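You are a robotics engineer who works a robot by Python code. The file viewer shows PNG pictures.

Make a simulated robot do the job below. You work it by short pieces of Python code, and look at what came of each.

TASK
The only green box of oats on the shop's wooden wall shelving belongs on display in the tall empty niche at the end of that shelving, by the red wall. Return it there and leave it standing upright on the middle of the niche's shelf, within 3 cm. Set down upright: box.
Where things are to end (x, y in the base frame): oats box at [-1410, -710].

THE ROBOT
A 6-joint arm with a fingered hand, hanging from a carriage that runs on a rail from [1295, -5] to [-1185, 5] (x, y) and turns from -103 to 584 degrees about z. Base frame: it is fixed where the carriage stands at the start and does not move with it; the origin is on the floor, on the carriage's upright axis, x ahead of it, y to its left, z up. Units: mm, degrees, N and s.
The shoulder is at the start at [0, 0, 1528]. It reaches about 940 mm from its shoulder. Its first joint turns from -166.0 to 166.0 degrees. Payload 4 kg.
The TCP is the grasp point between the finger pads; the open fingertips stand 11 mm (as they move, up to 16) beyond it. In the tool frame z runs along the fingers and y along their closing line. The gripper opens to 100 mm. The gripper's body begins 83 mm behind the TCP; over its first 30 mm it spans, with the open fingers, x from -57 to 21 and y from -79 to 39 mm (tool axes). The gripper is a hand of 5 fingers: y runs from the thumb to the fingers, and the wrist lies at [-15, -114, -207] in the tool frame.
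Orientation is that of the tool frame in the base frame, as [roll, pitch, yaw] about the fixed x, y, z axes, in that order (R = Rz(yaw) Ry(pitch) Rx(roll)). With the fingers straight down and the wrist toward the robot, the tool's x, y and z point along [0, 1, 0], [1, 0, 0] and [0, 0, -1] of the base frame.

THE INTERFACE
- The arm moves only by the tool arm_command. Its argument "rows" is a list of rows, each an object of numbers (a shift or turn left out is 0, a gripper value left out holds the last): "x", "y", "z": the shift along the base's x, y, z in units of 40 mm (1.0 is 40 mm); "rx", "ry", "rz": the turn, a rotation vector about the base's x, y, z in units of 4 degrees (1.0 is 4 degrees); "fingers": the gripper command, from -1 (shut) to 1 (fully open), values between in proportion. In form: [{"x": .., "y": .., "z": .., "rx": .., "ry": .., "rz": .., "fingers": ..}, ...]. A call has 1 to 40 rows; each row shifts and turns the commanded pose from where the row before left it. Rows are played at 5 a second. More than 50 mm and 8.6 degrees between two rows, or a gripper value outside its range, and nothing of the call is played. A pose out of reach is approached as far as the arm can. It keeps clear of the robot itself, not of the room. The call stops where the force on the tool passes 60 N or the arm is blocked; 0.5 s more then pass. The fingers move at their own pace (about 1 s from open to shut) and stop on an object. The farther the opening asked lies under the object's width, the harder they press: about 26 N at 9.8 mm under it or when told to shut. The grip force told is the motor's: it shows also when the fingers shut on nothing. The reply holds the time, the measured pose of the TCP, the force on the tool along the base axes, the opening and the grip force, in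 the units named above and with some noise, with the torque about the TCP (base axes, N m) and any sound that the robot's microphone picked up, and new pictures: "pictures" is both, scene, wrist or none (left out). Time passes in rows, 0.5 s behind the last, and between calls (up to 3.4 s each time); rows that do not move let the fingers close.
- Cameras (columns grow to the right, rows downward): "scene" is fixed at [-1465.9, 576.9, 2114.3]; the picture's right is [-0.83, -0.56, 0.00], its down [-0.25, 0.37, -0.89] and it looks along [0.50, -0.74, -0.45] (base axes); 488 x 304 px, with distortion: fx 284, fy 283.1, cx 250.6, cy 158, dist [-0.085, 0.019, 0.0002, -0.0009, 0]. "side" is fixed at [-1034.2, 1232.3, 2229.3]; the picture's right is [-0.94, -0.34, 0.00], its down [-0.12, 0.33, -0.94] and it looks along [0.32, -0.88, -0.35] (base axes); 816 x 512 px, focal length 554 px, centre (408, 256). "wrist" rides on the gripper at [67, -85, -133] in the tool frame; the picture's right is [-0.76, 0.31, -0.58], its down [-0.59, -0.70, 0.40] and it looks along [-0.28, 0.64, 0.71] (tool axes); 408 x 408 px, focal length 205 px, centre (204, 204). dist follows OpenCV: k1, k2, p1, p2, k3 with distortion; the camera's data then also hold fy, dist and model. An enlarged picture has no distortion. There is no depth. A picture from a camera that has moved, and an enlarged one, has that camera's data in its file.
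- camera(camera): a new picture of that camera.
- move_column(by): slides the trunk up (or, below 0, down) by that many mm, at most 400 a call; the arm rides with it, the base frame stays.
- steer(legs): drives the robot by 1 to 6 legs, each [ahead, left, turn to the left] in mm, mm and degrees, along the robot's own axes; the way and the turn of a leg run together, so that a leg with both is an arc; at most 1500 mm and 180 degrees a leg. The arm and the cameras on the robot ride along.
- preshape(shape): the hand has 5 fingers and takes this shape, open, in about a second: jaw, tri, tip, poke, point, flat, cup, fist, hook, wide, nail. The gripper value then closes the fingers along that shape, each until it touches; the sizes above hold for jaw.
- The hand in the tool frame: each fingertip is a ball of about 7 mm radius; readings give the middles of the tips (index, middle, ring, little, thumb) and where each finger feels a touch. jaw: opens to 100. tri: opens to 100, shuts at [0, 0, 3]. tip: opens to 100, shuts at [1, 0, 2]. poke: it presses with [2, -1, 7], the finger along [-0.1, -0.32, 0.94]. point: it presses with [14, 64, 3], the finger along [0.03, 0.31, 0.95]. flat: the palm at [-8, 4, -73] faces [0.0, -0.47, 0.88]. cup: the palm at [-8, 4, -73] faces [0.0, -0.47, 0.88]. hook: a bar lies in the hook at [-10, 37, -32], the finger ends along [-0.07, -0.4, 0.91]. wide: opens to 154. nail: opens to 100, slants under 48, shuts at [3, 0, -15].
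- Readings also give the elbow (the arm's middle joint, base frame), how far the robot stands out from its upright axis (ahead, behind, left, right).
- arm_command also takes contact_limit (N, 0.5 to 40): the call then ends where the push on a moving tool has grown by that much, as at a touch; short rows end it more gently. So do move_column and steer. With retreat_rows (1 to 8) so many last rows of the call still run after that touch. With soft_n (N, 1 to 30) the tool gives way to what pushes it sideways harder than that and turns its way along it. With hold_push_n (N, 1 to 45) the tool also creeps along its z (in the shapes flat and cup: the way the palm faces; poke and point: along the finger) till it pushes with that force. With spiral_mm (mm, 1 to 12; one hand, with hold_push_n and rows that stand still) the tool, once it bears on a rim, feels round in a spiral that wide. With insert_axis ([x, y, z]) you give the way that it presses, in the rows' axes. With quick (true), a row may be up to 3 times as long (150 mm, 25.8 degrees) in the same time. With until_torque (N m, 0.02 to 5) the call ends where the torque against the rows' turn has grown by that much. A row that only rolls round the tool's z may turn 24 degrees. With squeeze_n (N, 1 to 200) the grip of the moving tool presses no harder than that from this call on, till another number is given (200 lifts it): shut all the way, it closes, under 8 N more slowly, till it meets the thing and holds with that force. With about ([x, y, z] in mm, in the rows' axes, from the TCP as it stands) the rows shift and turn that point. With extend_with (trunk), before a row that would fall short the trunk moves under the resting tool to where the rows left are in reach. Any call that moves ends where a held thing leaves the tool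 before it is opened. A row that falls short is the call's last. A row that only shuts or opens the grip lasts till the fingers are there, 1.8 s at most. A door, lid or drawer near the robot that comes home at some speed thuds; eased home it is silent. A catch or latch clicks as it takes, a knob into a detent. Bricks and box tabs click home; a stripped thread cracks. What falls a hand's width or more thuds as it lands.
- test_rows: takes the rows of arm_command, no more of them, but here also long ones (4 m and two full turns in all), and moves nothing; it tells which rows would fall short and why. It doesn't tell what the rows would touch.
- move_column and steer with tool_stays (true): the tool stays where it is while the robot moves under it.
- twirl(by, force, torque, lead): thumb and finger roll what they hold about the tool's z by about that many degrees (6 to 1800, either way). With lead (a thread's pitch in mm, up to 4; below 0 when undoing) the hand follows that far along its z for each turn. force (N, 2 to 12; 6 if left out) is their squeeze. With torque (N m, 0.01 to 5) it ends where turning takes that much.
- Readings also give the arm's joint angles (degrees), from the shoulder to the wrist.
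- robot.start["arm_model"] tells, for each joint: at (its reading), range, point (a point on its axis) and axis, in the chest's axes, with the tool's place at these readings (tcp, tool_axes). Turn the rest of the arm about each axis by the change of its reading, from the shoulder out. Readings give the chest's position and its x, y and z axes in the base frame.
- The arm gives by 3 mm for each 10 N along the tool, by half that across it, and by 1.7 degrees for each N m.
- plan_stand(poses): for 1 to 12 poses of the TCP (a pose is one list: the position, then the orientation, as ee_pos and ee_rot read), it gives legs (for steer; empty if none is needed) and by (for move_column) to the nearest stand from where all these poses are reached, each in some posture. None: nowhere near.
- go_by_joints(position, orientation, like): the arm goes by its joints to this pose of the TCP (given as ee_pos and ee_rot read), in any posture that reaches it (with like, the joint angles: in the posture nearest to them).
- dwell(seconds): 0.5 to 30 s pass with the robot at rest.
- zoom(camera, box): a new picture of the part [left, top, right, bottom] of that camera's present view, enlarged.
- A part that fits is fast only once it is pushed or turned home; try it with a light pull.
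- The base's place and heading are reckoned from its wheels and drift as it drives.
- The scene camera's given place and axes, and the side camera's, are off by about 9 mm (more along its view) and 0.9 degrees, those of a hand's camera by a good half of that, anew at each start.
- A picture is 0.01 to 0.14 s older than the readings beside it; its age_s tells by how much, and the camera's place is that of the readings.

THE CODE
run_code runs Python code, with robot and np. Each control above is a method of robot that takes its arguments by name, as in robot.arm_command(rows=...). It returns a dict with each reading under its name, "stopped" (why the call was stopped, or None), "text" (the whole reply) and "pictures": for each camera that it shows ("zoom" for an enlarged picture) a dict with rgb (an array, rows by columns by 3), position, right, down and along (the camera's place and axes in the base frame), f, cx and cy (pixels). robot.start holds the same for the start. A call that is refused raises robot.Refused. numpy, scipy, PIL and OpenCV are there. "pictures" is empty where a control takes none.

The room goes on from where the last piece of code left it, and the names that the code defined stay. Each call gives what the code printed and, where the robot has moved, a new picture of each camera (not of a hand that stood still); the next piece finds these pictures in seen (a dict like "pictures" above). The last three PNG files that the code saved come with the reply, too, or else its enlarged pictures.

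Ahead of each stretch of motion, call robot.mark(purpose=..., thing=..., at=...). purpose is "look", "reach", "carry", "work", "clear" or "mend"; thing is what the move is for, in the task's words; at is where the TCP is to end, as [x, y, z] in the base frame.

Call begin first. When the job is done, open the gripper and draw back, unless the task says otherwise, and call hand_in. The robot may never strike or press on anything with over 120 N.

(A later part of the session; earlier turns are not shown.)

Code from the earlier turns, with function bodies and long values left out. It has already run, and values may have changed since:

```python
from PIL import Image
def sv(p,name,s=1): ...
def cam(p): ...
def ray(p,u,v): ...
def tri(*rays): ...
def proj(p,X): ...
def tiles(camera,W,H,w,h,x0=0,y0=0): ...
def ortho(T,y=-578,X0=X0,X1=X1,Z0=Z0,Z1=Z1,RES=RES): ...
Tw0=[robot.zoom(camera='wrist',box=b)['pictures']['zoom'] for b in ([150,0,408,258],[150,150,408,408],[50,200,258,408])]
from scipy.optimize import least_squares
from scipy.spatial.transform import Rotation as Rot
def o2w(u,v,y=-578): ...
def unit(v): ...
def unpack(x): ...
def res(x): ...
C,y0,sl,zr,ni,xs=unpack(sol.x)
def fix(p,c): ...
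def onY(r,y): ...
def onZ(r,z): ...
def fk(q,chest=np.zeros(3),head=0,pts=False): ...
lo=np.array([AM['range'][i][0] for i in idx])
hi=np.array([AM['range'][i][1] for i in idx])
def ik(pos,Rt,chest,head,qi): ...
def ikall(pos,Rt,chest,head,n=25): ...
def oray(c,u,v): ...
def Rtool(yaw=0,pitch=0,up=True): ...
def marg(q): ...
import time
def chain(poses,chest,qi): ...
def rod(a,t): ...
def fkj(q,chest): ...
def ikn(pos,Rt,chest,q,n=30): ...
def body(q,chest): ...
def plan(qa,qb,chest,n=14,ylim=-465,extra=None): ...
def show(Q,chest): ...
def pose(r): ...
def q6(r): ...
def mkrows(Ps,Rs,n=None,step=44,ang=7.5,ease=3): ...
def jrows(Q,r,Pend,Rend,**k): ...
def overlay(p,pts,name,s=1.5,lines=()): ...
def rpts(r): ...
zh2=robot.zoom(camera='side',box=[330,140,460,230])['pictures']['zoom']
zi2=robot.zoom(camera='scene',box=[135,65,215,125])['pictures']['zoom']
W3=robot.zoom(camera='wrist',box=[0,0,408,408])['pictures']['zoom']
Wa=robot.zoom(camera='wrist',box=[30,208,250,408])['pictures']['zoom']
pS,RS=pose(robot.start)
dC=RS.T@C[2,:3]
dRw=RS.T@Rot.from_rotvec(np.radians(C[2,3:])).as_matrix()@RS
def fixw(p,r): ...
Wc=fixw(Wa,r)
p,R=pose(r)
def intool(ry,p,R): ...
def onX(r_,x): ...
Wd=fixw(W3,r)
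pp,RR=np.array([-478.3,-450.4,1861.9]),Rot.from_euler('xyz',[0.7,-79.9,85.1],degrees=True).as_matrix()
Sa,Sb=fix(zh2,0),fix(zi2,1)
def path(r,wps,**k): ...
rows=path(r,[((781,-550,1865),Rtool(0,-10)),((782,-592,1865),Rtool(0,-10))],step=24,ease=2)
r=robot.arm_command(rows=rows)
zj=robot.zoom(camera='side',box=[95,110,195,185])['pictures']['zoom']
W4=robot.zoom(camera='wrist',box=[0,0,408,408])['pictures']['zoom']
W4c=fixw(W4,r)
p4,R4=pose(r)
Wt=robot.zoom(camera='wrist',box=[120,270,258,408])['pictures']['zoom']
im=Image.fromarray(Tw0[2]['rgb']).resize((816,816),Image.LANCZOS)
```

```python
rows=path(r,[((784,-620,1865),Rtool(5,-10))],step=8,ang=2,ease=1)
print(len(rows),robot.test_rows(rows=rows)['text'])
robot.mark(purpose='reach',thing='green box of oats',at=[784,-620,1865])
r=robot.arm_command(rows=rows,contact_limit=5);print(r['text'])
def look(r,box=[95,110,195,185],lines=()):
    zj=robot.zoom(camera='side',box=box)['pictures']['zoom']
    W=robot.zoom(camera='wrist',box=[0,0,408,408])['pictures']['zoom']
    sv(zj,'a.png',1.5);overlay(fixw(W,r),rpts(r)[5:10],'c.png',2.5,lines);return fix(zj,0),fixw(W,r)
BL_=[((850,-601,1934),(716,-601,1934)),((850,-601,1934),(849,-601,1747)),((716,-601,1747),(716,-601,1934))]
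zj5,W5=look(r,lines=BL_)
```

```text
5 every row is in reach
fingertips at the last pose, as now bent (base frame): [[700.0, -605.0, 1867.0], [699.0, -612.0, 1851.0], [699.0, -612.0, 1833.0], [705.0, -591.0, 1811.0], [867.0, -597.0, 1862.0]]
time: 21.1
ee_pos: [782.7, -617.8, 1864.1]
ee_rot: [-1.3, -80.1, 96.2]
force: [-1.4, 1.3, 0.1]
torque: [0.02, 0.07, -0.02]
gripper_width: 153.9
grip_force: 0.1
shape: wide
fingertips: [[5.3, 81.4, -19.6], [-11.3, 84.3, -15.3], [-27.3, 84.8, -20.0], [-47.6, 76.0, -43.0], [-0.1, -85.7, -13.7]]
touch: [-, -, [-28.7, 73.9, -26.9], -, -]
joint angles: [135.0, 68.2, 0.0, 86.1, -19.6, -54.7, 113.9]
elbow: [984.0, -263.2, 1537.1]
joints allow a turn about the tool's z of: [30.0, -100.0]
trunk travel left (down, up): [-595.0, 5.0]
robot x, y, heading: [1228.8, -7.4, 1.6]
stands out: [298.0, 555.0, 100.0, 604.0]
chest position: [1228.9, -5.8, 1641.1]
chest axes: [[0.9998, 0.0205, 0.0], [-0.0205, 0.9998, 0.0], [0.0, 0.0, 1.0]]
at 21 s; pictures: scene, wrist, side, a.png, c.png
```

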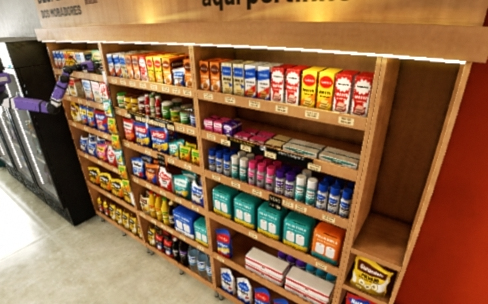

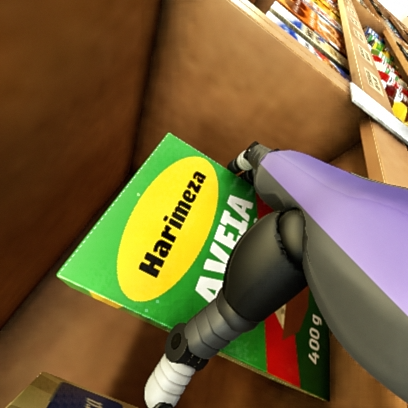

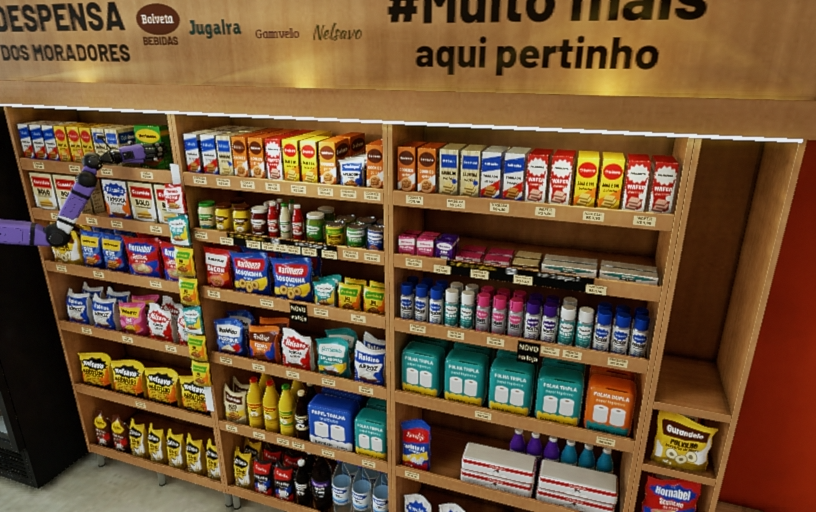

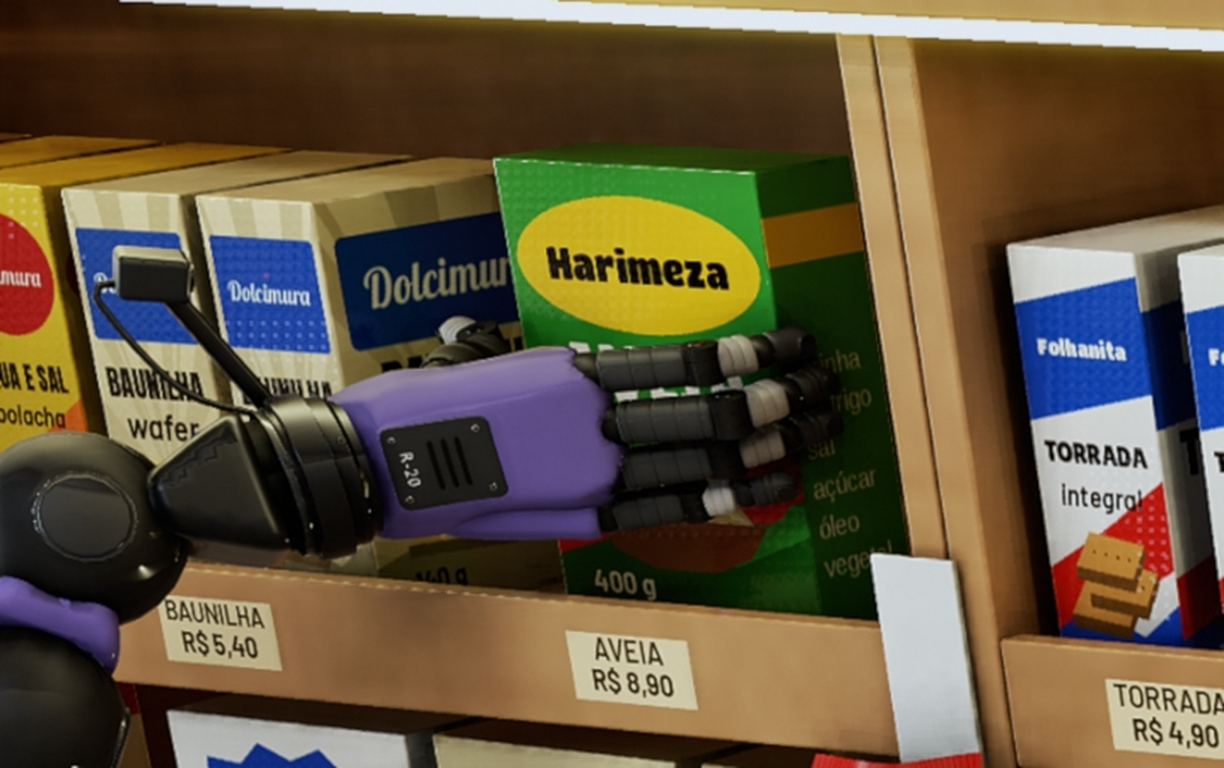

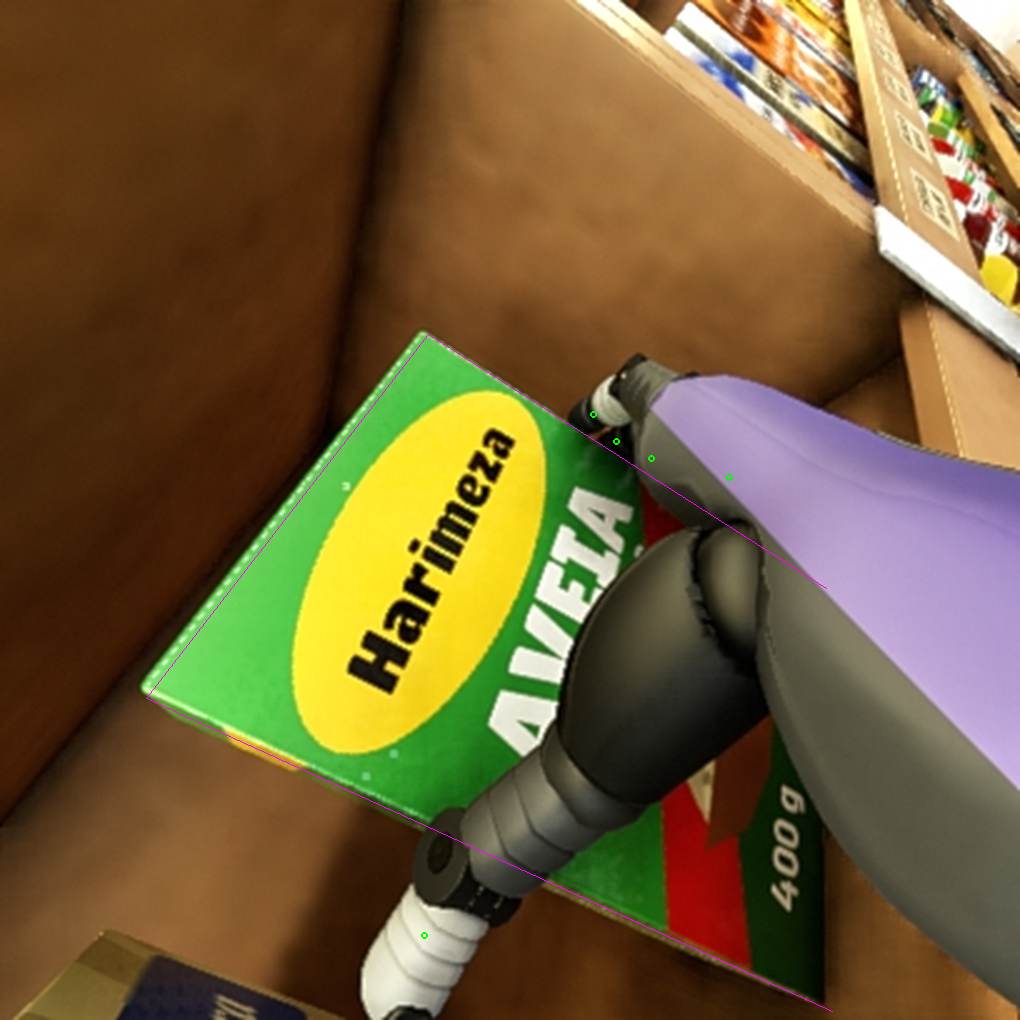

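```python
robot.mark(purpose='reach',thing='green box of oats',at=[778,-620,1865])
r=robot.arm_command(rows=[dict(x=-3/40,fingers=1),dict(x=-2/40,y=-1/40,fingers=0.88),dict(y=-1/40,fingers=0.76),dict(fingers=0.64),dict(fingers=-1)],squeeze_n=20);print(r['text'])
zj6,W6=look(r,lines=BL_)
```

```text
time: 22.7
ee_pos: [778.4, -619.1, 1864.7]
ee_rot: [-1.3, -80.1, 96.2]
force: [-1.1, 0.8, 0.7]
mean force: [-1.07, 1.14, 0.11]
torque: [0.01, -0.01, 0.02]
gripper_width: 137.8
grip_force: 5.3
shape: wide
fingertips: [[6.3, 74.1, -13.4], [-11.6, 74.7, -9.4], [-26.4, 82.5, -17.1], [-44.9, 66.4, -31.5], [0.8, -74.2, -6.9]]
touch: [[5.7, 67.1, -16.9], -, -, [-45.5, 67.9, -26.3], [-1.0, -67.4, -2.8]]
joint angles: [135.3, 68.7, 0.0, 84.9, -19.8, -54.0, 114.0]
elbow: [981.0, -263.5, 1542.9]
joints allow a turn about the tool's z of: [30.0, -100.0]
trunk travel left (down, up): [-595.0, 5.0]
robot x, y, heading: [1228.8, -7.4, 1.6]
stands out: [298.0, 555.0, 100.0, 611.0]
chest position: [1228.9, -5.8, 1641.1]
chest axes: [[0.9998, 0.0205, 0.0], [-0.0205, 0.9998, 0.0001], [0.0, -0.0001, 1.0]]
at 23 s; pictures: scene, wrist, side, a.png, c.png
```

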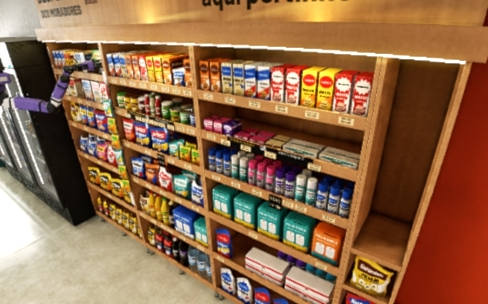

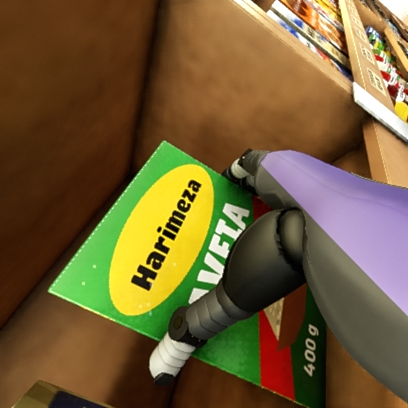

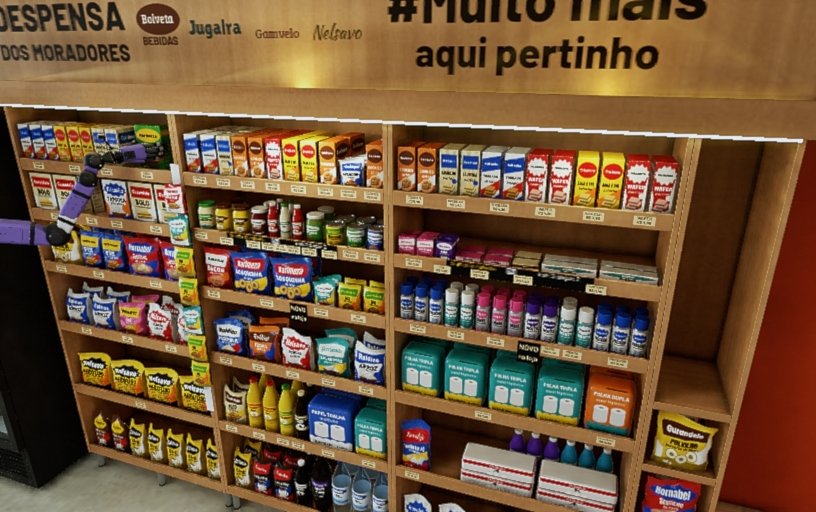

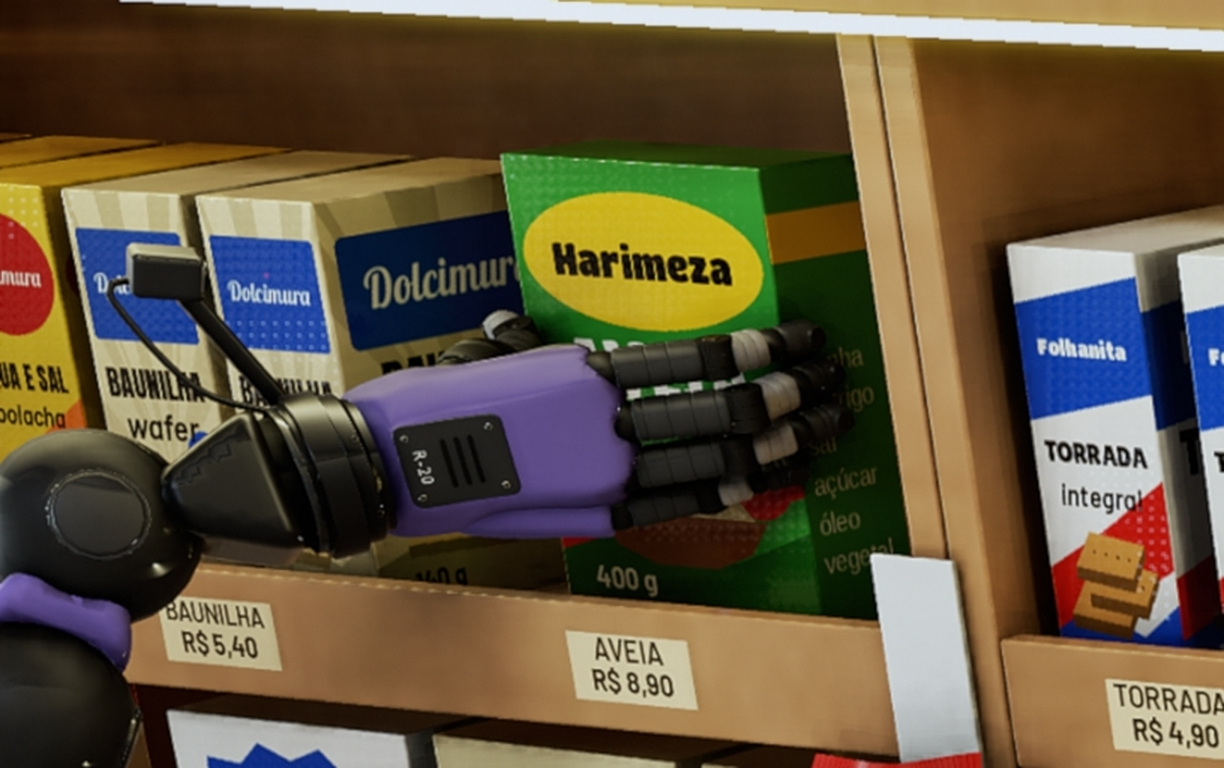

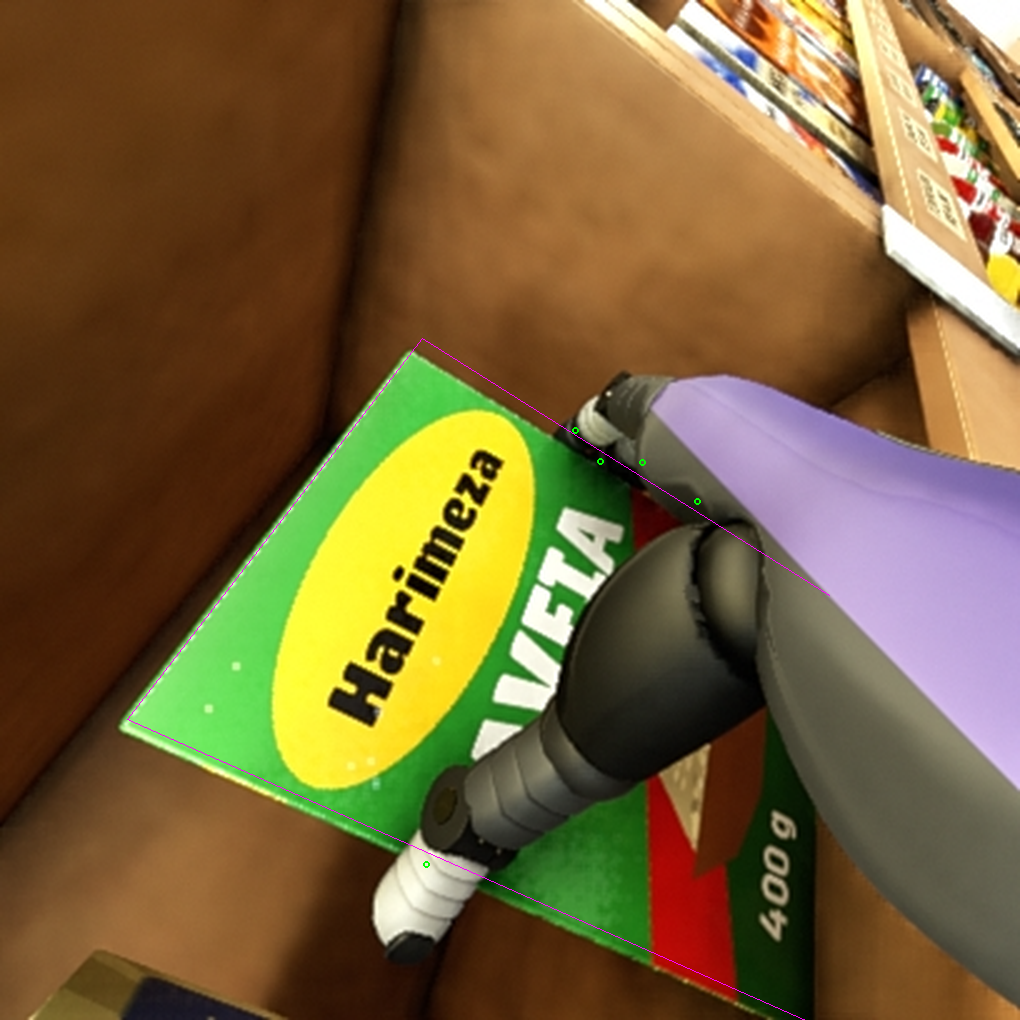

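```python
r=robot.dwell(seconds=1);print(r['text'])
zj7,W7=look(r,lines=BL_)
```

```text
time: 23.7
ee_pos: [778.3, -619.0, 1864.9]
ee_rot: [-1.3, -80.1, 96.3]
force: [-2.3, 0.6, 0.0]
mean force: [-0.61, 1.25, 0.27]
torque: [-0.02, 0.01, 0.06]
gripper_width: 134.8
grip_force: 6.1
shape: wide
fingertips: [[7.2, 73.5, -12.3], [-11.5, 73.3, -7.1], [-27.2, 78.1, -14.0], [-44.3, 66.5, -29.9], [-0.1, -70.0, -5.4]]
touch: [[6.4, 65.1, -13.6], [-11.5, 65.4, -9.1], -, [-46.4, 65.0, -25.4], [-0.7, -68.6, 1.2]]
joint angles: [135.3, 68.7, 0.0, 84.9, -19.9, -54.0, 114.1]
elbow: [981.0, -263.5, 1542.9]
trunk travel left (down, up): [-595.0, 5.0]
robot x, y, heading: [1228.8, -7.4, 1.6]
stands out: [298.0, 551.0, 100.0, 613.0]
chest position: [1228.9, -5.8, 1641.1]
chest axes: [[0.9998, 0.0205, 0.0], [-0.0205, 0.9998, 0.0], [0.0, 0.0, 1.0]]
at 24 s; pictures: scene, wrist, side, a.png, c.png
```

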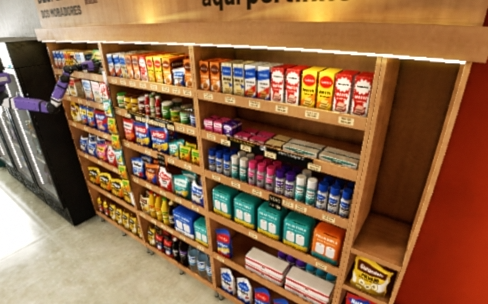

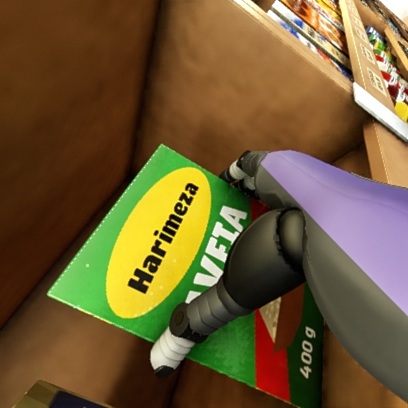

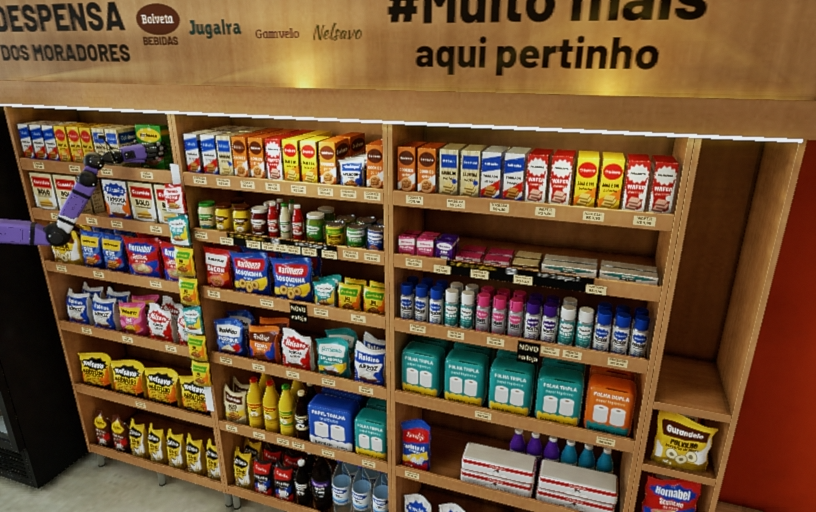

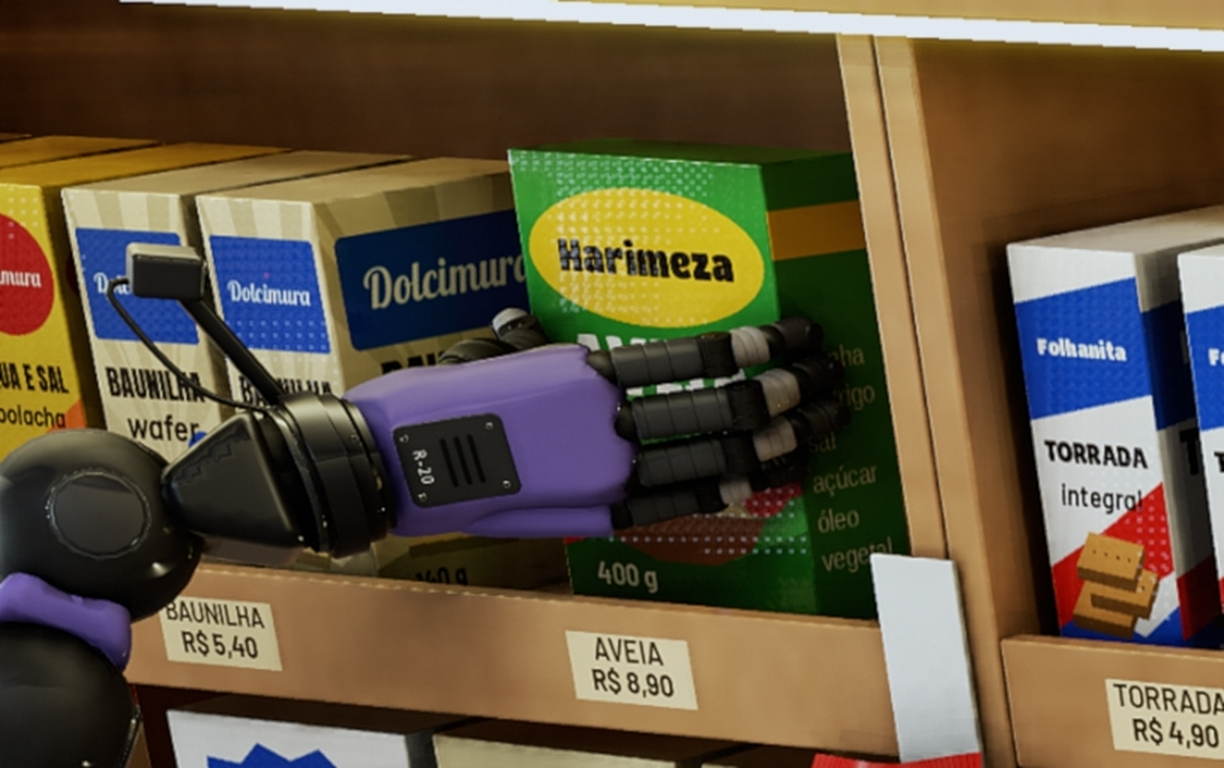

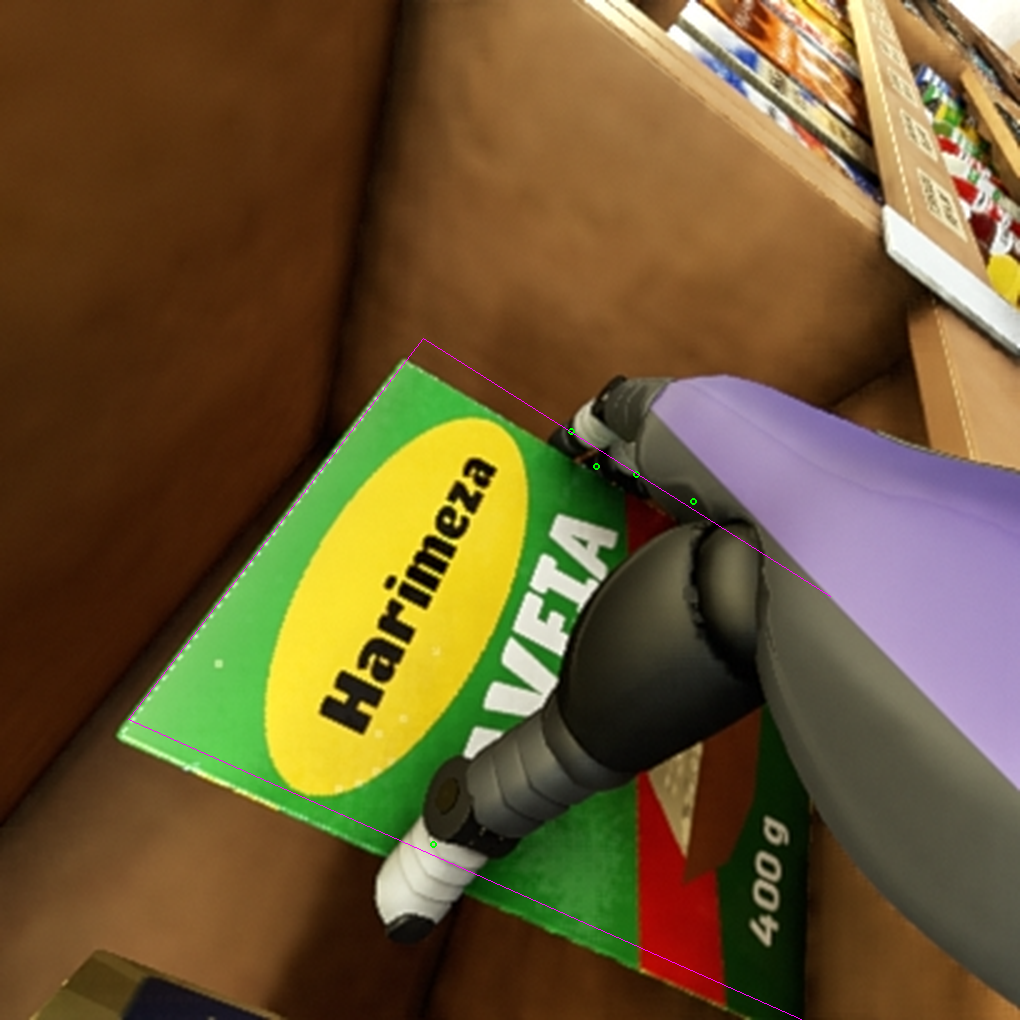

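```python
qn=q6(r)
for pitch in (-5,-12):
  for xc in (1229,1170,1110,1050,990):
    q=qn.copy();s=f'p{pitch} xc{xc} '
    for yaw in range(5,61,5):
        f=min(1,(yaw-5)/35)
        q,e,sm=ikn(np.array([778-33*f,-619-13*f,1860]),Rtool(yaw,pitch),(xc,-6,1643),q)
        if yaw in(30,40,50,55): s+=f'|{yaw} {q.round(0).astype(int)} s{sm:.0f} e{e:.0f}'
    print(s)
```

```text
p-5 xc1229 |30 [147  86  48 -56 -23 128] s67 e0|40 [149 100  13 -61  -7 113] s12 e17|50 [150  99  13 -67  -4 114] s13 e52|55 [150  99  13 -69  -2 114] s13 e69
p-5 xc1170 |30 [144  79  66 -59 -32 138] s100 e0|40 [146  88  44 -64 -17 130] s57 e0|50 [148 103   7 -69  -3 112] s5 e17|55 [148 102   7 -72  -2 112] s4 e35
p-5 xc1110 |30 [140  75  80 -61 -39 146] s117 e0|40 [143  80  65 -66 -25 141] s92 e0|50 [145  88  44 -71 -12 133] s53 e0|55 [145  98  19 -73  -4 119] s11 e0
p-5 xc1050 |30 [136  73  90 -65 -46 153] s97 e0|40 [139  76  79 -68 -32 150] s112 e0|50 [141  81  65 -71 -19 145] s87 e0|55 [142  84  56 -74 -13 140] s70 e0
p-5 xc990 |30 [131  71  98 -69 -54 160] s75 e0|40 [135  74  89 -70 -38 157] s112 e0|50 [137  77  79 -73 -25 153] s108 e0|55 [138  79  72 -74 -19 150] s96 e0
p-12 xc1229 |30 [146  81  53 -52 -19 131] s75 e0|40 [148 101   6 -59   1 112] s2 e8|50 [150 100   6 -65   3 113] s1 e43|55 [150 100   7 -67   5 115] s1 e60
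p-12 xc1170 |30 [143  75  70 -53 -28 139] s106 e0|40 [146  83  50 -59 -14 134] s67 e0|50 [147  95  20 -67   0 121] s3 e8|55 [148  95  20 -70   2 122] s3 e26
p-12 xc1110 |30 [139  70  83 -54 -36 145] s121 e0|40 [142  76  69 -60 -22 143] s98 e0|50 [144  83  52 -66  -9 138] s65 e0|55 [145  89  36 -70  -2 131] s37 e0
p-12 xc1050 |30 [135  68  94 -55 -44 149] s97 e0|40 [138  71  82 -61 -29 150] s118 e0|50 [140  76  70 -66 -16 148] s95 e0|55 [141  79  62 -69 -10 144] s79 e0
p-12 xc990 |30 [129  66 102 -56 -52 153] s74 e0|40 [134  69  93 -62 -37 155] s113 e0|50 [136  72  83 -66 -23 154] s114 e0|55 [137  74  77 -68 -17 153] s103 e0
at 24 s; pictures: none, as the robot has not moved
```

```python
def feas(P,yaw,pitch,chest):
    best=None
    for qi in ([145,80,80,-65,-30,145],[152,68,105,-55,-60,150],[140,66,110,-10,-70,110]):
        q,e,sm=ikn(np.array(P,float),Rtool(yaw,pitch),chest,qi,40)
        if e<0.5 and q[4]>-88 and (best is None or marg(q)>marg(best[0])): best=(q,sm)
    return best
for xc in (1060,1120):
  for pitch in (-10,-20):
    print('xc',xc,'pitch',pitch)
    for P in ((745,-632),(730,-560),(700,-500),(700,-450),(660,-450),(660,-410),(600,-410),(700,-410)):
        s=str(P)
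        for yaw in (-10,0,10,20,30,40,50):
            b=feas((*P,1903),yaw,pitch,(xc,-6,1643))
            s+=f' | {yaw}: '+('--' if b is None else f'm{marg(b[0]):.0f} s{b[1]:.0f}')
        print(s)
```

```text
xc 1060 pitch -10
(745, -632) | -10: m24 s85 | 0: m41 s47 | 10: m42 s29 | 20: m30 s67 | 30: m22 s107 | 40: m21 s108 | 50: m16 s80
(730, -560) | -10: m11 s62 | 0: m26 s24 | 10: m14 s35 | 20: m6 s73 | 30: m7 s107 | 40: m10 s114 | 50: m10 s94
(700, -500) | -10: -- | 0: -- | 10: -- | 20: -- | 30: -- | 40: m5 s113 | 50: m6 s92
(700, -450) | -10: -- | 0: -- | 10: -- | 20: -- | 30: -- | 40: -- | 50: m2 s99
(660, -450) | -10: m25 s16 | 0: -- | 10: -- | 20: -- | 30: -- | 40: m1 s106 | 50: m1 s82
(660, -410) | -10: -- | 0: -- | 10: -- | 20: -- | 30: -- | 40: -- | 50: --
(600, -410) | -10: -- | 0: -- | 10: -- | 20: -- | 30: -- | 40: -- | 50: --
(700, -410) | -10: -- | 0: -- | 10: -- | 20: -- | 30: -- | 40: -- | 50: --
xc 1060 pitch -20
(745, -632) | -10: m36 s94 | 0: m49 s64 | 10: m44 s52 | 20: m36 s73 | 30: m26 s107 | 40: m21 s117 | 50: m22 s93
(730, -560) | -10: m29 s66 | 0: m37 s35 | 10: m34 s36 | 20: m18 s70 | 30: m11 s104 | 40: m9 s122 | 50: m11 s105
(700, -500) | -10: m26 s42 | 0: m30 s14 | 10: m12 s46 | 20: m3 s80 | 30: m2 s112 | 40: m3 s121 | 50: m6 s104
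(700, -450) | -10: m6 s28 | 0: -- | 10: -- | 20: -- | 30: -- | 40: -- | 50: --
(660, -450) | -10: m28 s20 | 0: m14 s29 | 10: m1 s63 | 20: -- | 30: -- | 40: m2 s115 | 50: m2 s95
(660, -410) | -10: m13 s9 | 0: -- | 10: -- | 20: -- | 30: -- | 40: -- | 50: --
(600, -410) | -10: m16 s20 | 0: m7 s55 | 10: m2 s89 | 20: -- | 30: -- | 40: -- | 50: --
(700, -410) | -10: m17 s16 | 0: -- | 10: -- | 20: -- | 30: -- | 40: -- | 50: --
xc 1120 pitch -10
(745, -632) | -10: m36 s75 | 0: m45 s43 | 10: m34 s52 | 20: m28 s92 | 30: m24 s112 | 40: m21 s84 | 50: m17 s39
(730, -560) | -10: m28 s49 | 0: m35 s16 | 10: m23 s56 | 20: m16 s96 | 30: m15 s117 | 40: m13 s96 | 50: m10 s63
(700, -500) | -10: m27 s26 | 0: m17 s34 | 10: m8 s72 | 20: m8 s107 | 30: m7 s114 | 40: m6 s93 | 50: m5 s61
(700, -450) | -10: m25 s11 | 0: -- | 10: -- | 20: -- | 30: m2 s117 | 40: m1 s99 | 50: m0 s71
(660, -450) | -10: m16 s13 | 0: m6 s55 | 10: m4 s91 | 20: m2 s117 | 30: m0 s106 | 40: -- | 50: --
(660, -410) | -10: -- | 0: -- | 10: -- | 20: -- | 30: -- | 40: -- | 50: --
(600, -410) | -10: m7 s42 | 0: m2 s80 | 10: -- | 20: -- | 30: -- | 40: -- | 50: --
(700, -410) | -10: -- | 0: -- | 10: -- | 20: -- | 30: -- | 40: -- | 50: --
xc 1120 pitch -20
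(745, -632) | -10: m46 s90 | 0: m46 s67 | 10: m37 s69 | 20: m30 s97 | 30: m26 s120 | 40: m23 s95 | 50: m21 s61
(730, -560) | -10: m45 s61 | 0: m38 s41 | 10: m27 s60 | 20: m21 s94 | 30: m17 s123 | 40: m15 s106 | 50: m14 s79
(700, -500) | -10: m37 s37 | 0: m25 s36 | 10: m17 s69 | 20: m12 s104 | 30: m9 s122 | 40: m8 s104 | 50: m7 s77
(700, -450) | -10: m30 s18 | 0: m15 s36 | 10: m5 s71 | 20: m2 s104 | 30: m2 s122 | 40: m2 s109 | 50: m2 s86
(660, -450) | -10: m26 s25 | 0: m13 s52 | 10: m8 s86 | 20: m4 s118 | 30: m2 s115 | 40: m1 s94 | 50: m0 s62
(660, -410) | -10: m16 s20 | 0: m7 s55 | 10: m2 s89 | 20: -- | 30: -- | 40: -- | 50: --
(600, -410) | -10: m12 s45 | 0: m5 s78 | 10: m0 s112 | 20: -- | 30: -- | 40: -- | 50: --
(700, -410) | -10: m22 s4 | 0: -- | 10: -- | 20: -- | 30: -- | 40: -- | 50: --
at 24 s; pictures: none, as the robot has not moved
```

```python
def sdbox(P,a,b):
    d=np.maximum(np.array(a)-P,P-np.array(b));return np.linalg.norm(np.maximum(d,0),axis=-1)+np.minimum(d.max(-1),0)
def obst(dx=10):
    return [((-2000,-549,0),(2000,-530,1772)),((-2000,-900,0),(2000,-530,1745)),((-2000,-900,1995),(2000,-487,2500)),((549+dx,-900,0),(582+dx,-530,2500)),((880+dx,-900,0),(1500,-554,1917)),((560+dx,-540,0),(610+dx,-515,1796)),((540+dx,-540,0),(635+dx,-485,1730))]
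OB=obst()
def clear(P,OB): return np.min([sdbox(P,a,b) for a,b in OB],0)
def boxpts(c,Rb,dims=(135,52,187),n=(5,2,4)):
    g=np.stack(np.meshgrid(*[np.linspace(-d/2,d/2,k) for d,k in zip(dims,n)],indexing='ij'),-1).reshape(-1,3);return c+g@Rb.T
HS=np.array([[-15,-114,-207,45],[-15,-72,-151,42],[67,-93,-150,20],[-40,20,-90,18],[-40,-10,-110,18],[-40,-40,-125,18],[5,20,-90,18],[5,-40,-120,20],[-44,45,-55,10],[6,50,-50,10],[-44,35,-15,8],[6,35,3,8],[0,-50,-30,11],[0,-35,3,9],[0,-35,-70,20]],float)
def extract(xc,Pg,yaw,pitch,Bt,Pend,yend,pend,n=12,lift=43,chestz=1643,chesty=-6,Q0=None):
    chest=(xc,chesty,chestz)
    qa=ikn(np.array(Pg)+[0,0,lift],Rtool(yaw,pitch),chest,[145,80,70,-60,-20,140])[0]
    qb,e,_=ikn(np.array(Pend,float),Rtool(yend,pend),chest,[155,40,120,-40,-50,130],60)
    def ev(q):
        p,R,P,J=fkj(q,chest)
        return p,R,clear(p+Bt@R.T,OB),clear(p+HS[:,:3]@R.T,OB)-HS[:,3],np.linalg.svd(J,compute_uv=False)[-1]
    R0=Rtool(yaw,pitch);up=R0.T@[0,0,1]
    def f(x):
        Q=np.vstack([qa,x.reshape(-1,6),qb]);E=[ev(q) for q in Q];T=np.array([e[0] for e in E]);r=[]
        r+=list((np.diff(Q,axis=0)*[1,1,1,.5,.5,.4]).ravel()/8)+list(np.diff(T,axis=0).ravel()/25)+list(np.diff(Q,2,axis=0).ravel()/5)+list(np.diff(T,2,axis=0).ravel()/15)
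        for e,q in zip(E[1:-1],Q[1:-1]):
            r+=list(np.maximum(0,15-e[2])/1.5)+list(np.maximum(0,18-e[3])/2)+[max(0,35-e[4])/4]+list(np.maximum(0,8-np.minimum(q-lo,hi-q))/1.5)
            r+=list(np.degrees((e[1]@up)[:2])/8)
        return np.array(r)
    if Q0 is None:
        k=n//2;wp=[(np.array(Pg)+[0,0,lift],yaw,pitch),((690,-430,Pg[2]+lift),-5,-18),(Pend,yend,pend)];Q0=[qa]
        for i in range(1,n):
            a,b,t=(wp[0],wp[1],i/k) if i<=k else (wp[1],wp[2],(i-k)/(n-k))
            Q0.append(ikn((1-t)*np.array(a[0])+t*np.array(b[0]),Rtool((1-t)*a[1]+t*b[1],(1-t)*a[2]+t*b[2]),chest,Q0[-1])[0])
        Q0=np.array(Q0[1:])
    s=least_squares(f,np.clip(Q0,lo+.01,hi-.01).ravel(),bounds=(np.tile(lo,n-1),np.tile(hi,n-1)),max_nfev=25)
    Q=np.vstack([qa,s.x.reshape(-1,6),qb]);print('xc',xc,'end err',round(e,1),'cost',round(s.cost))
    for q in Q:
        p,R,cb,ch,sm=ev(q);print(q.round(0),p.round(0),'yaw %.0f tilt %.0f box %.0f hand %.0f s%.0f'%(np.degrees(np.arctan2(-R[1,1],-R[0,1])),np.degrees(np.arccos(min(1,(R@up)[2]))),cb.min(),ch.min(),sm))
    return Q
for xc,yaw in((1110,48),(1160,42)):
    Pg=np.array([760,-650,1872.]);Rg=Rtool(yaw,-12)
    Rb=Rot.from_euler('z',yaw-90,degrees=True).as_matrix();c=np.r_[Pg[:2]+25*Rb[:2,0],1838.5]
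    Bt=(boxpts(c,Rb)-Pg)@Rg
    t=time.time();extract(xc,Pg,yaw,-12,Bt,(xc-500,-370,1720),-5,-15);print(time.time()-t)
```

```text
xc 1110 end err 0.0 cost 32
[141.  89.  47. -63. -13. 138.] [ 760. -650. 1915.] yaw 48 tilt 0 box 20 hand 28 s60
[144.  86.  60. -64. -19. 145.] [ 743. -619. 1918.] yaw 42 tilt 1 box 17 hand 43 s82
[147.  82.  72. -64. -26. 151.] [ 727. -587. 1919.] yaw 35 tilt 1 box 15 hand 49 s103
[149.  78.  83. -64. -34. 156.] [ 713. -552. 1919.] yaw 28 tilt 1 box 15 hand 43 s118
[151.  75.  94. -63. -42. 160.] [ 700. -516. 1918.] yaw 20 tilt 2 box 15 hand 53 s103
[153.  71. 103. -61. -49. 161.] [ 690. -479. 1914.] yaw 11 tilt 4 box 15 hand 65 s79
[154.  67. 111. -58. -55. 160.] [ 683. -442. 1906.] yaw 4 tilt 7 box 15 hand 83 s59
[155.  62. 118. -55. -59. 155.] [ 676. -410. 1886.] yaw -2 tilt 8 box 15 hand 111 s44
[156.  57. 123. -51. -62. 150.] [ 670. -389. 1859.] yaw -7 tilt 8 box 15 hand 125 s36
[157.  52. 126. -47. -63. 145.] [ 661. -376. 1826.] yaw -9 tilt 7 box 15 hand 121 s33
[157.  47. 127. -44. -62. 140.] [ 647. -371. 1791.] yaw -11 tilt 5 box 15 hand 116 s34
[159.  43. 125. -42. -57. 139.] [ 630. -371. 1755.] yaw -9 tilt 3 box 15 hand 101 s45
[162.  39. 120. -43. -47. 140.] [ 610. -370. 1720.] yaw -5 tilt 3 box 14 hand 100 s67
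17.28941822052002
xc 1160 end err 0.0 cost 30
[143.  92.  41. -59. -13. 133.] [ 760. -650. 1915.] yaw 42 tilt 0 box 20 hand 29 s51
[145.  87.  55. -59. -21. 139.] [ 743. -622. 1917.] yaw 36 tilt 1 box 16 hand 43 s77
[147.  82.  68. -58. -30. 144.] [ 728. -591. 1919.] yaw 28 tilt 1 box 15 hand 58 s101
[149.  78.  80. -57. -39. 148.] [ 717. -557. 1919.] yaw 20 tilt 1 box 15 hand 50 s118
[150.  75.  90. -55. -47. 150.] [ 708. -520. 1918.] yaw 12 tilt 2 box 15 hand 61 s93
[151.  71. 100. -53. -54. 152.] [ 703. -481. 1915.] yaw 5 tilt 3 box 15 hand 64 s69
[153.  68. 108. -52. -59. 152.] [ 702. -444. 1908.] yaw -1 tilt 5 box 15 hand 82 s52
[155.  63. 115. -51. -63. 150.] [ 702. -414. 1884.] yaw -6 tilt 6 box 15 hand 117 s40
[155.  58. 120. -49. -63. 149.] [ 705. -399. 1854.] yaw -7 tilt 6 box 15 hand 117 s35
[156.  52. 124. -47. -63. 147.] [ 705. -389. 1821.] yaw -8 tilt 5 box 15 hand 108 s33
[157.  47. 125. -45. -62. 143.] [ 696. -380. 1787.] yaw -9 tilt 3 box 15 hand 108 s34
[158.  43. 124. -43. -57. 141.] [ 680. -377. 1753.] yaw -8 tilt 2 box 15 hand 107 s46
[162.  39. 120. -43. -47. 140.] [ 660. -370. 1720.] yaw -5 tilt 3 box 19 hand 109 s67
19.33793878555298
at 24 s; pictures: none, as the robot has not moved
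```

```python
for xc,yaw in((1060,55),):
    Pg=np.array([760,-645,1872.]);Rg=Rtool(yaw,-12)
    Rb=Rot.from_euler('z',yaw-90,degrees=True).as_matrix();c=np.r_[Pg[:2]+25*Rb[:2,0],1838.5]
    Bt=(boxpts(c,Rb)-Pg)@Rg
    extract(xc,Pg,yaw,-12,Bt,(xc-500,-370,1720),-5,-15)
HO=np.vstack([HS[:8],[[-45,62,-55,10],[6,62,-53,10],[-46,72,-36,8],[6,77,-14,8],[-11,78,-10,8],[0,-68,-28,11],[0,-82,-8,10],[0,-35,-70,20],[0,10,-75,12]]])
for P,yaw in(((745,-630),55),((745,-630),52),((740,-560),55),((738,-520),50),((738,-520),45)):
    Pp=np.array([*P,1872.]);Rg=Rtool(yaw,-12)
    print(P,yaw,ikn(Pp,Rg,(1060,-6,1643),[141,80,70,-65,-15,145]),(clear(Pp+HO[:,:3]@Rg.T,OB)-HO[:,3]).round(0))
```

```text
xc 1060 end err 0.0 cost 43
[140.  88.  51. -68. -11. 143.] [ 760. -645. 1915.] yaw 55 tilt 0 box 20 hand 27 s65
[143.  83.  68. -68. -21. 151.] [ 740. -613. 1917.] yaw 46 tilt 2 box 16 hand 45 s94
[145.  79.  83. -67. -31. 158.] [ 721. -576. 1918.] yaw 35 tilt 2 box 15 hand 45 s117
[147.  75.  97. -67. -41. 162.] [ 704. -535. 1917.] yaw 24 tilt 3 box 16 hand 40 s101
[150.  72. 107. -66. -50. 164.] [ 689. -490. 1915.] yaw 14 tilt 6 box 15 hand 59 s73
[152.  69. 116. -65. -58. 164.] [ 672. -445. 1911.] yaw 4 tilt 8 box 15 hand 74 s51
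[156.  67. 121. -64. -63. 160.] [ 650. -406. 1904.] yaw -4 tilt 11 box 14 hand 106 s37
[157.  64. 122. -58. -64. 157.] [ 633. -390. 1895.] yaw -7 tilt 10 box 23 hand 125 s34
[157.  60. 122. -51. -63. 153.] [ 618. -382. 1882.] yaw -8 tilt 9 box 25 hand 137 s34
[157.  56. 123. -46. -63. 148.] [ 604. -374. 1860.] yaw -9 tilt 8 box 15 hand 137 s33
[158.  51. 124. -43. -62. 142.] [ 590. -368. 1820.] yaw -11 tilt 6 box 15 hand 127 s34
[159.  45. 123. -42. -57. 140.] [ 575. -370. 1772.] yaw -9 tilt 3 box 15 hand 105 s45
[162.  39. 120. -43. -47. 140.] [ 560. -370. 1720.] yaw -5 tilt 3 box 14 hand 100 s67
(745, -630) 55 (array([141.92,  81.86,  57.64, -69.09,  -9.04, 143.37]), np.float64(0.001868508912623118), np.float64(72.89780652039074)) [53. 21. 72. 49. 23. 17. 51. 56. 62. 64. 67. 89. 94. 84. 89. 66. 75.]
(745, -630) 52 (array([141.53,  79.71,  63.24, -67.4 , -12.77, 145.63]), np.float64(0.02559252646647079), np.float64(83.28087071709017)) [61. 28. 73. 46. 22. 17. 52. 59. 62. 63. 67. 86. 91. 84. 89. 66. 77.]
(740, -560) 55 (array([148.33,  77.31,  72.92, -74.51,  -7.39, 155.31]), np.float64(0.00175830743468376), np.float64(91.62888071934343)) [112.  68. 110.  24.  33.  55.  46.  71.  47.  59.  65.  84.  89.  92.  97.  73.  69.]
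(738, -520) 50 (array([152.06,  73.6 ,  86.34, -75.45, -11.03, 164.5 ]), np.float64(0.0022053975664825588), np.float64(109.25571433611363)) [155. 109. 147.  39.  65.  90.  63. 108.  35.  55.  40.  77.  82. 112. 115.  98.  77.]
(738, -520) 45 (array([151.59,  72.06,  91.98, -74.41, -17.12, 167.18]), np.float64(0.012676379285158901), np.float64(117.34660199219817)) [162. 116. 151.  45.  74.  96.  68. 116.  35.  55.  40.  73.  78. 111. 113.  99.  81.]
at 24 s; pictures: none, as the robot has not moved
```

```python
def simrows(r,rows):
    p,R=pose(r);out=[]
    for w in rows:
        p=p+40*np.array([w.get(k,0) for k in 'xyz']);R=Rot.from_rotvec(np.radians(4*np.array([w.get(k,0) for k in('rx','ry','rz')]))).as_matrix()@R;out.append((p,R))
    return out
rows=[dict(fingers=0.8),dict(y=2/40,fingers=0.9),dict(y=4/40,fingers=1)]
r_=dict(r);r_['ee_pos']=list(np.array(r['ee_pos'])+[0,6,0])
rows+=path(r_,[((779,-583,1868),Rtool(8,-10.5)),((815,-542,1872),Rtool(26,-11)),((898,-523,1874),Rtool(48,-12))],step=22,ang=5,ease=1)
OBb=OB+[((712,-655,1745),(848,-602,1934))]
for p,R in simrows(r,rows):
    c=clear(p+HO[:,:3]@R.T,OBb)-HO[:,3];print(p.round(0),c.min().round(0),c.argmin())
t=robot.test_rows(rows=rows)['text'];print(t)
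if t.startswith('every'):
    robot.mark(purpose='mend',thing='green box of oats',at=[898,-523,1874])
    r=robot.arm_command(rows=rows);print(r['text'])
    zj8,W8=look(r,lines=BL_)
```

```text
[ 778. -619. 1865.] 1.0 10
[ 778. -617. 1865.] 1.0 14
[ 778. -613. 1865.] 2.0 14
[ 778. -603. 1866.] 4.0 12
[ 779. -582. 1868.] 12.0 12
[ 785. -566. 1870.] 19.0 12
[ 795. -555. 1871.] 23.0 12
[ 806. -547. 1871.] 24.0 12
[ 818. -541. 1872.] 25.0 12
[ 832. -535. 1873.] 25.0 12
[ 848. -530. 1873.] 24.0 12
[ 867. -526. 1874.] 23.0 12
[ 888. -523. 1874.] 20.0 12
[ 898. -523. 1874.] 18.0 12
every row is in reach
fingertips at the last pose, as now bent (base frame): [[840.0, -570.0, 1878.0], [846.0, -575.0, 1861.0], [840.0, -577.0, 1844.0], [839.0, -560.0, 1824.0], [943.0, -468.0, 1872.0]]
time: 27.4
ee_pos: [898.8, -524.9, 1873.9]
ee_rot: [1.5, -78.1, 136.8]
force: [-0.3, -0.3, -0.4]
torque: [0.03, -0.03, -0.01]
gripper_width: 152.3
grip_force: 0.0
shape: wide
fingertips: [[5.5, 83.1, -20.1], [-10.9, 83.4, -16.5], [-26.9, 84.6, -19.6], [-46.8, 75.9, -42.7], [0.1, -84.8, -13.9]]
joint angles: [153.0, 74.0, 0.0, 85.4, -74.5, -12.6, 163.2]
elbow: [905.0, -179.4, 1577.1]
joints allow a turn about the tool's z of: [0.0, -90.0]
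trunk travel left (down, up): [-595.0, 5.0]
robot x, y, heading: [1228.8, -7.4, 1.6]
stands out: [298.0, 500.0, 95.0, 575.0]
chest position: [1228.9, -5.9, 1641.1]
chest axes: [[0.9998, 0.0205, -0.0001], [-0.0205, 0.9998, 0.0], [0.0001, 0.0, 1.0]]
at 27 s; pictures: scene, wrist, side, a.png, c.png
```

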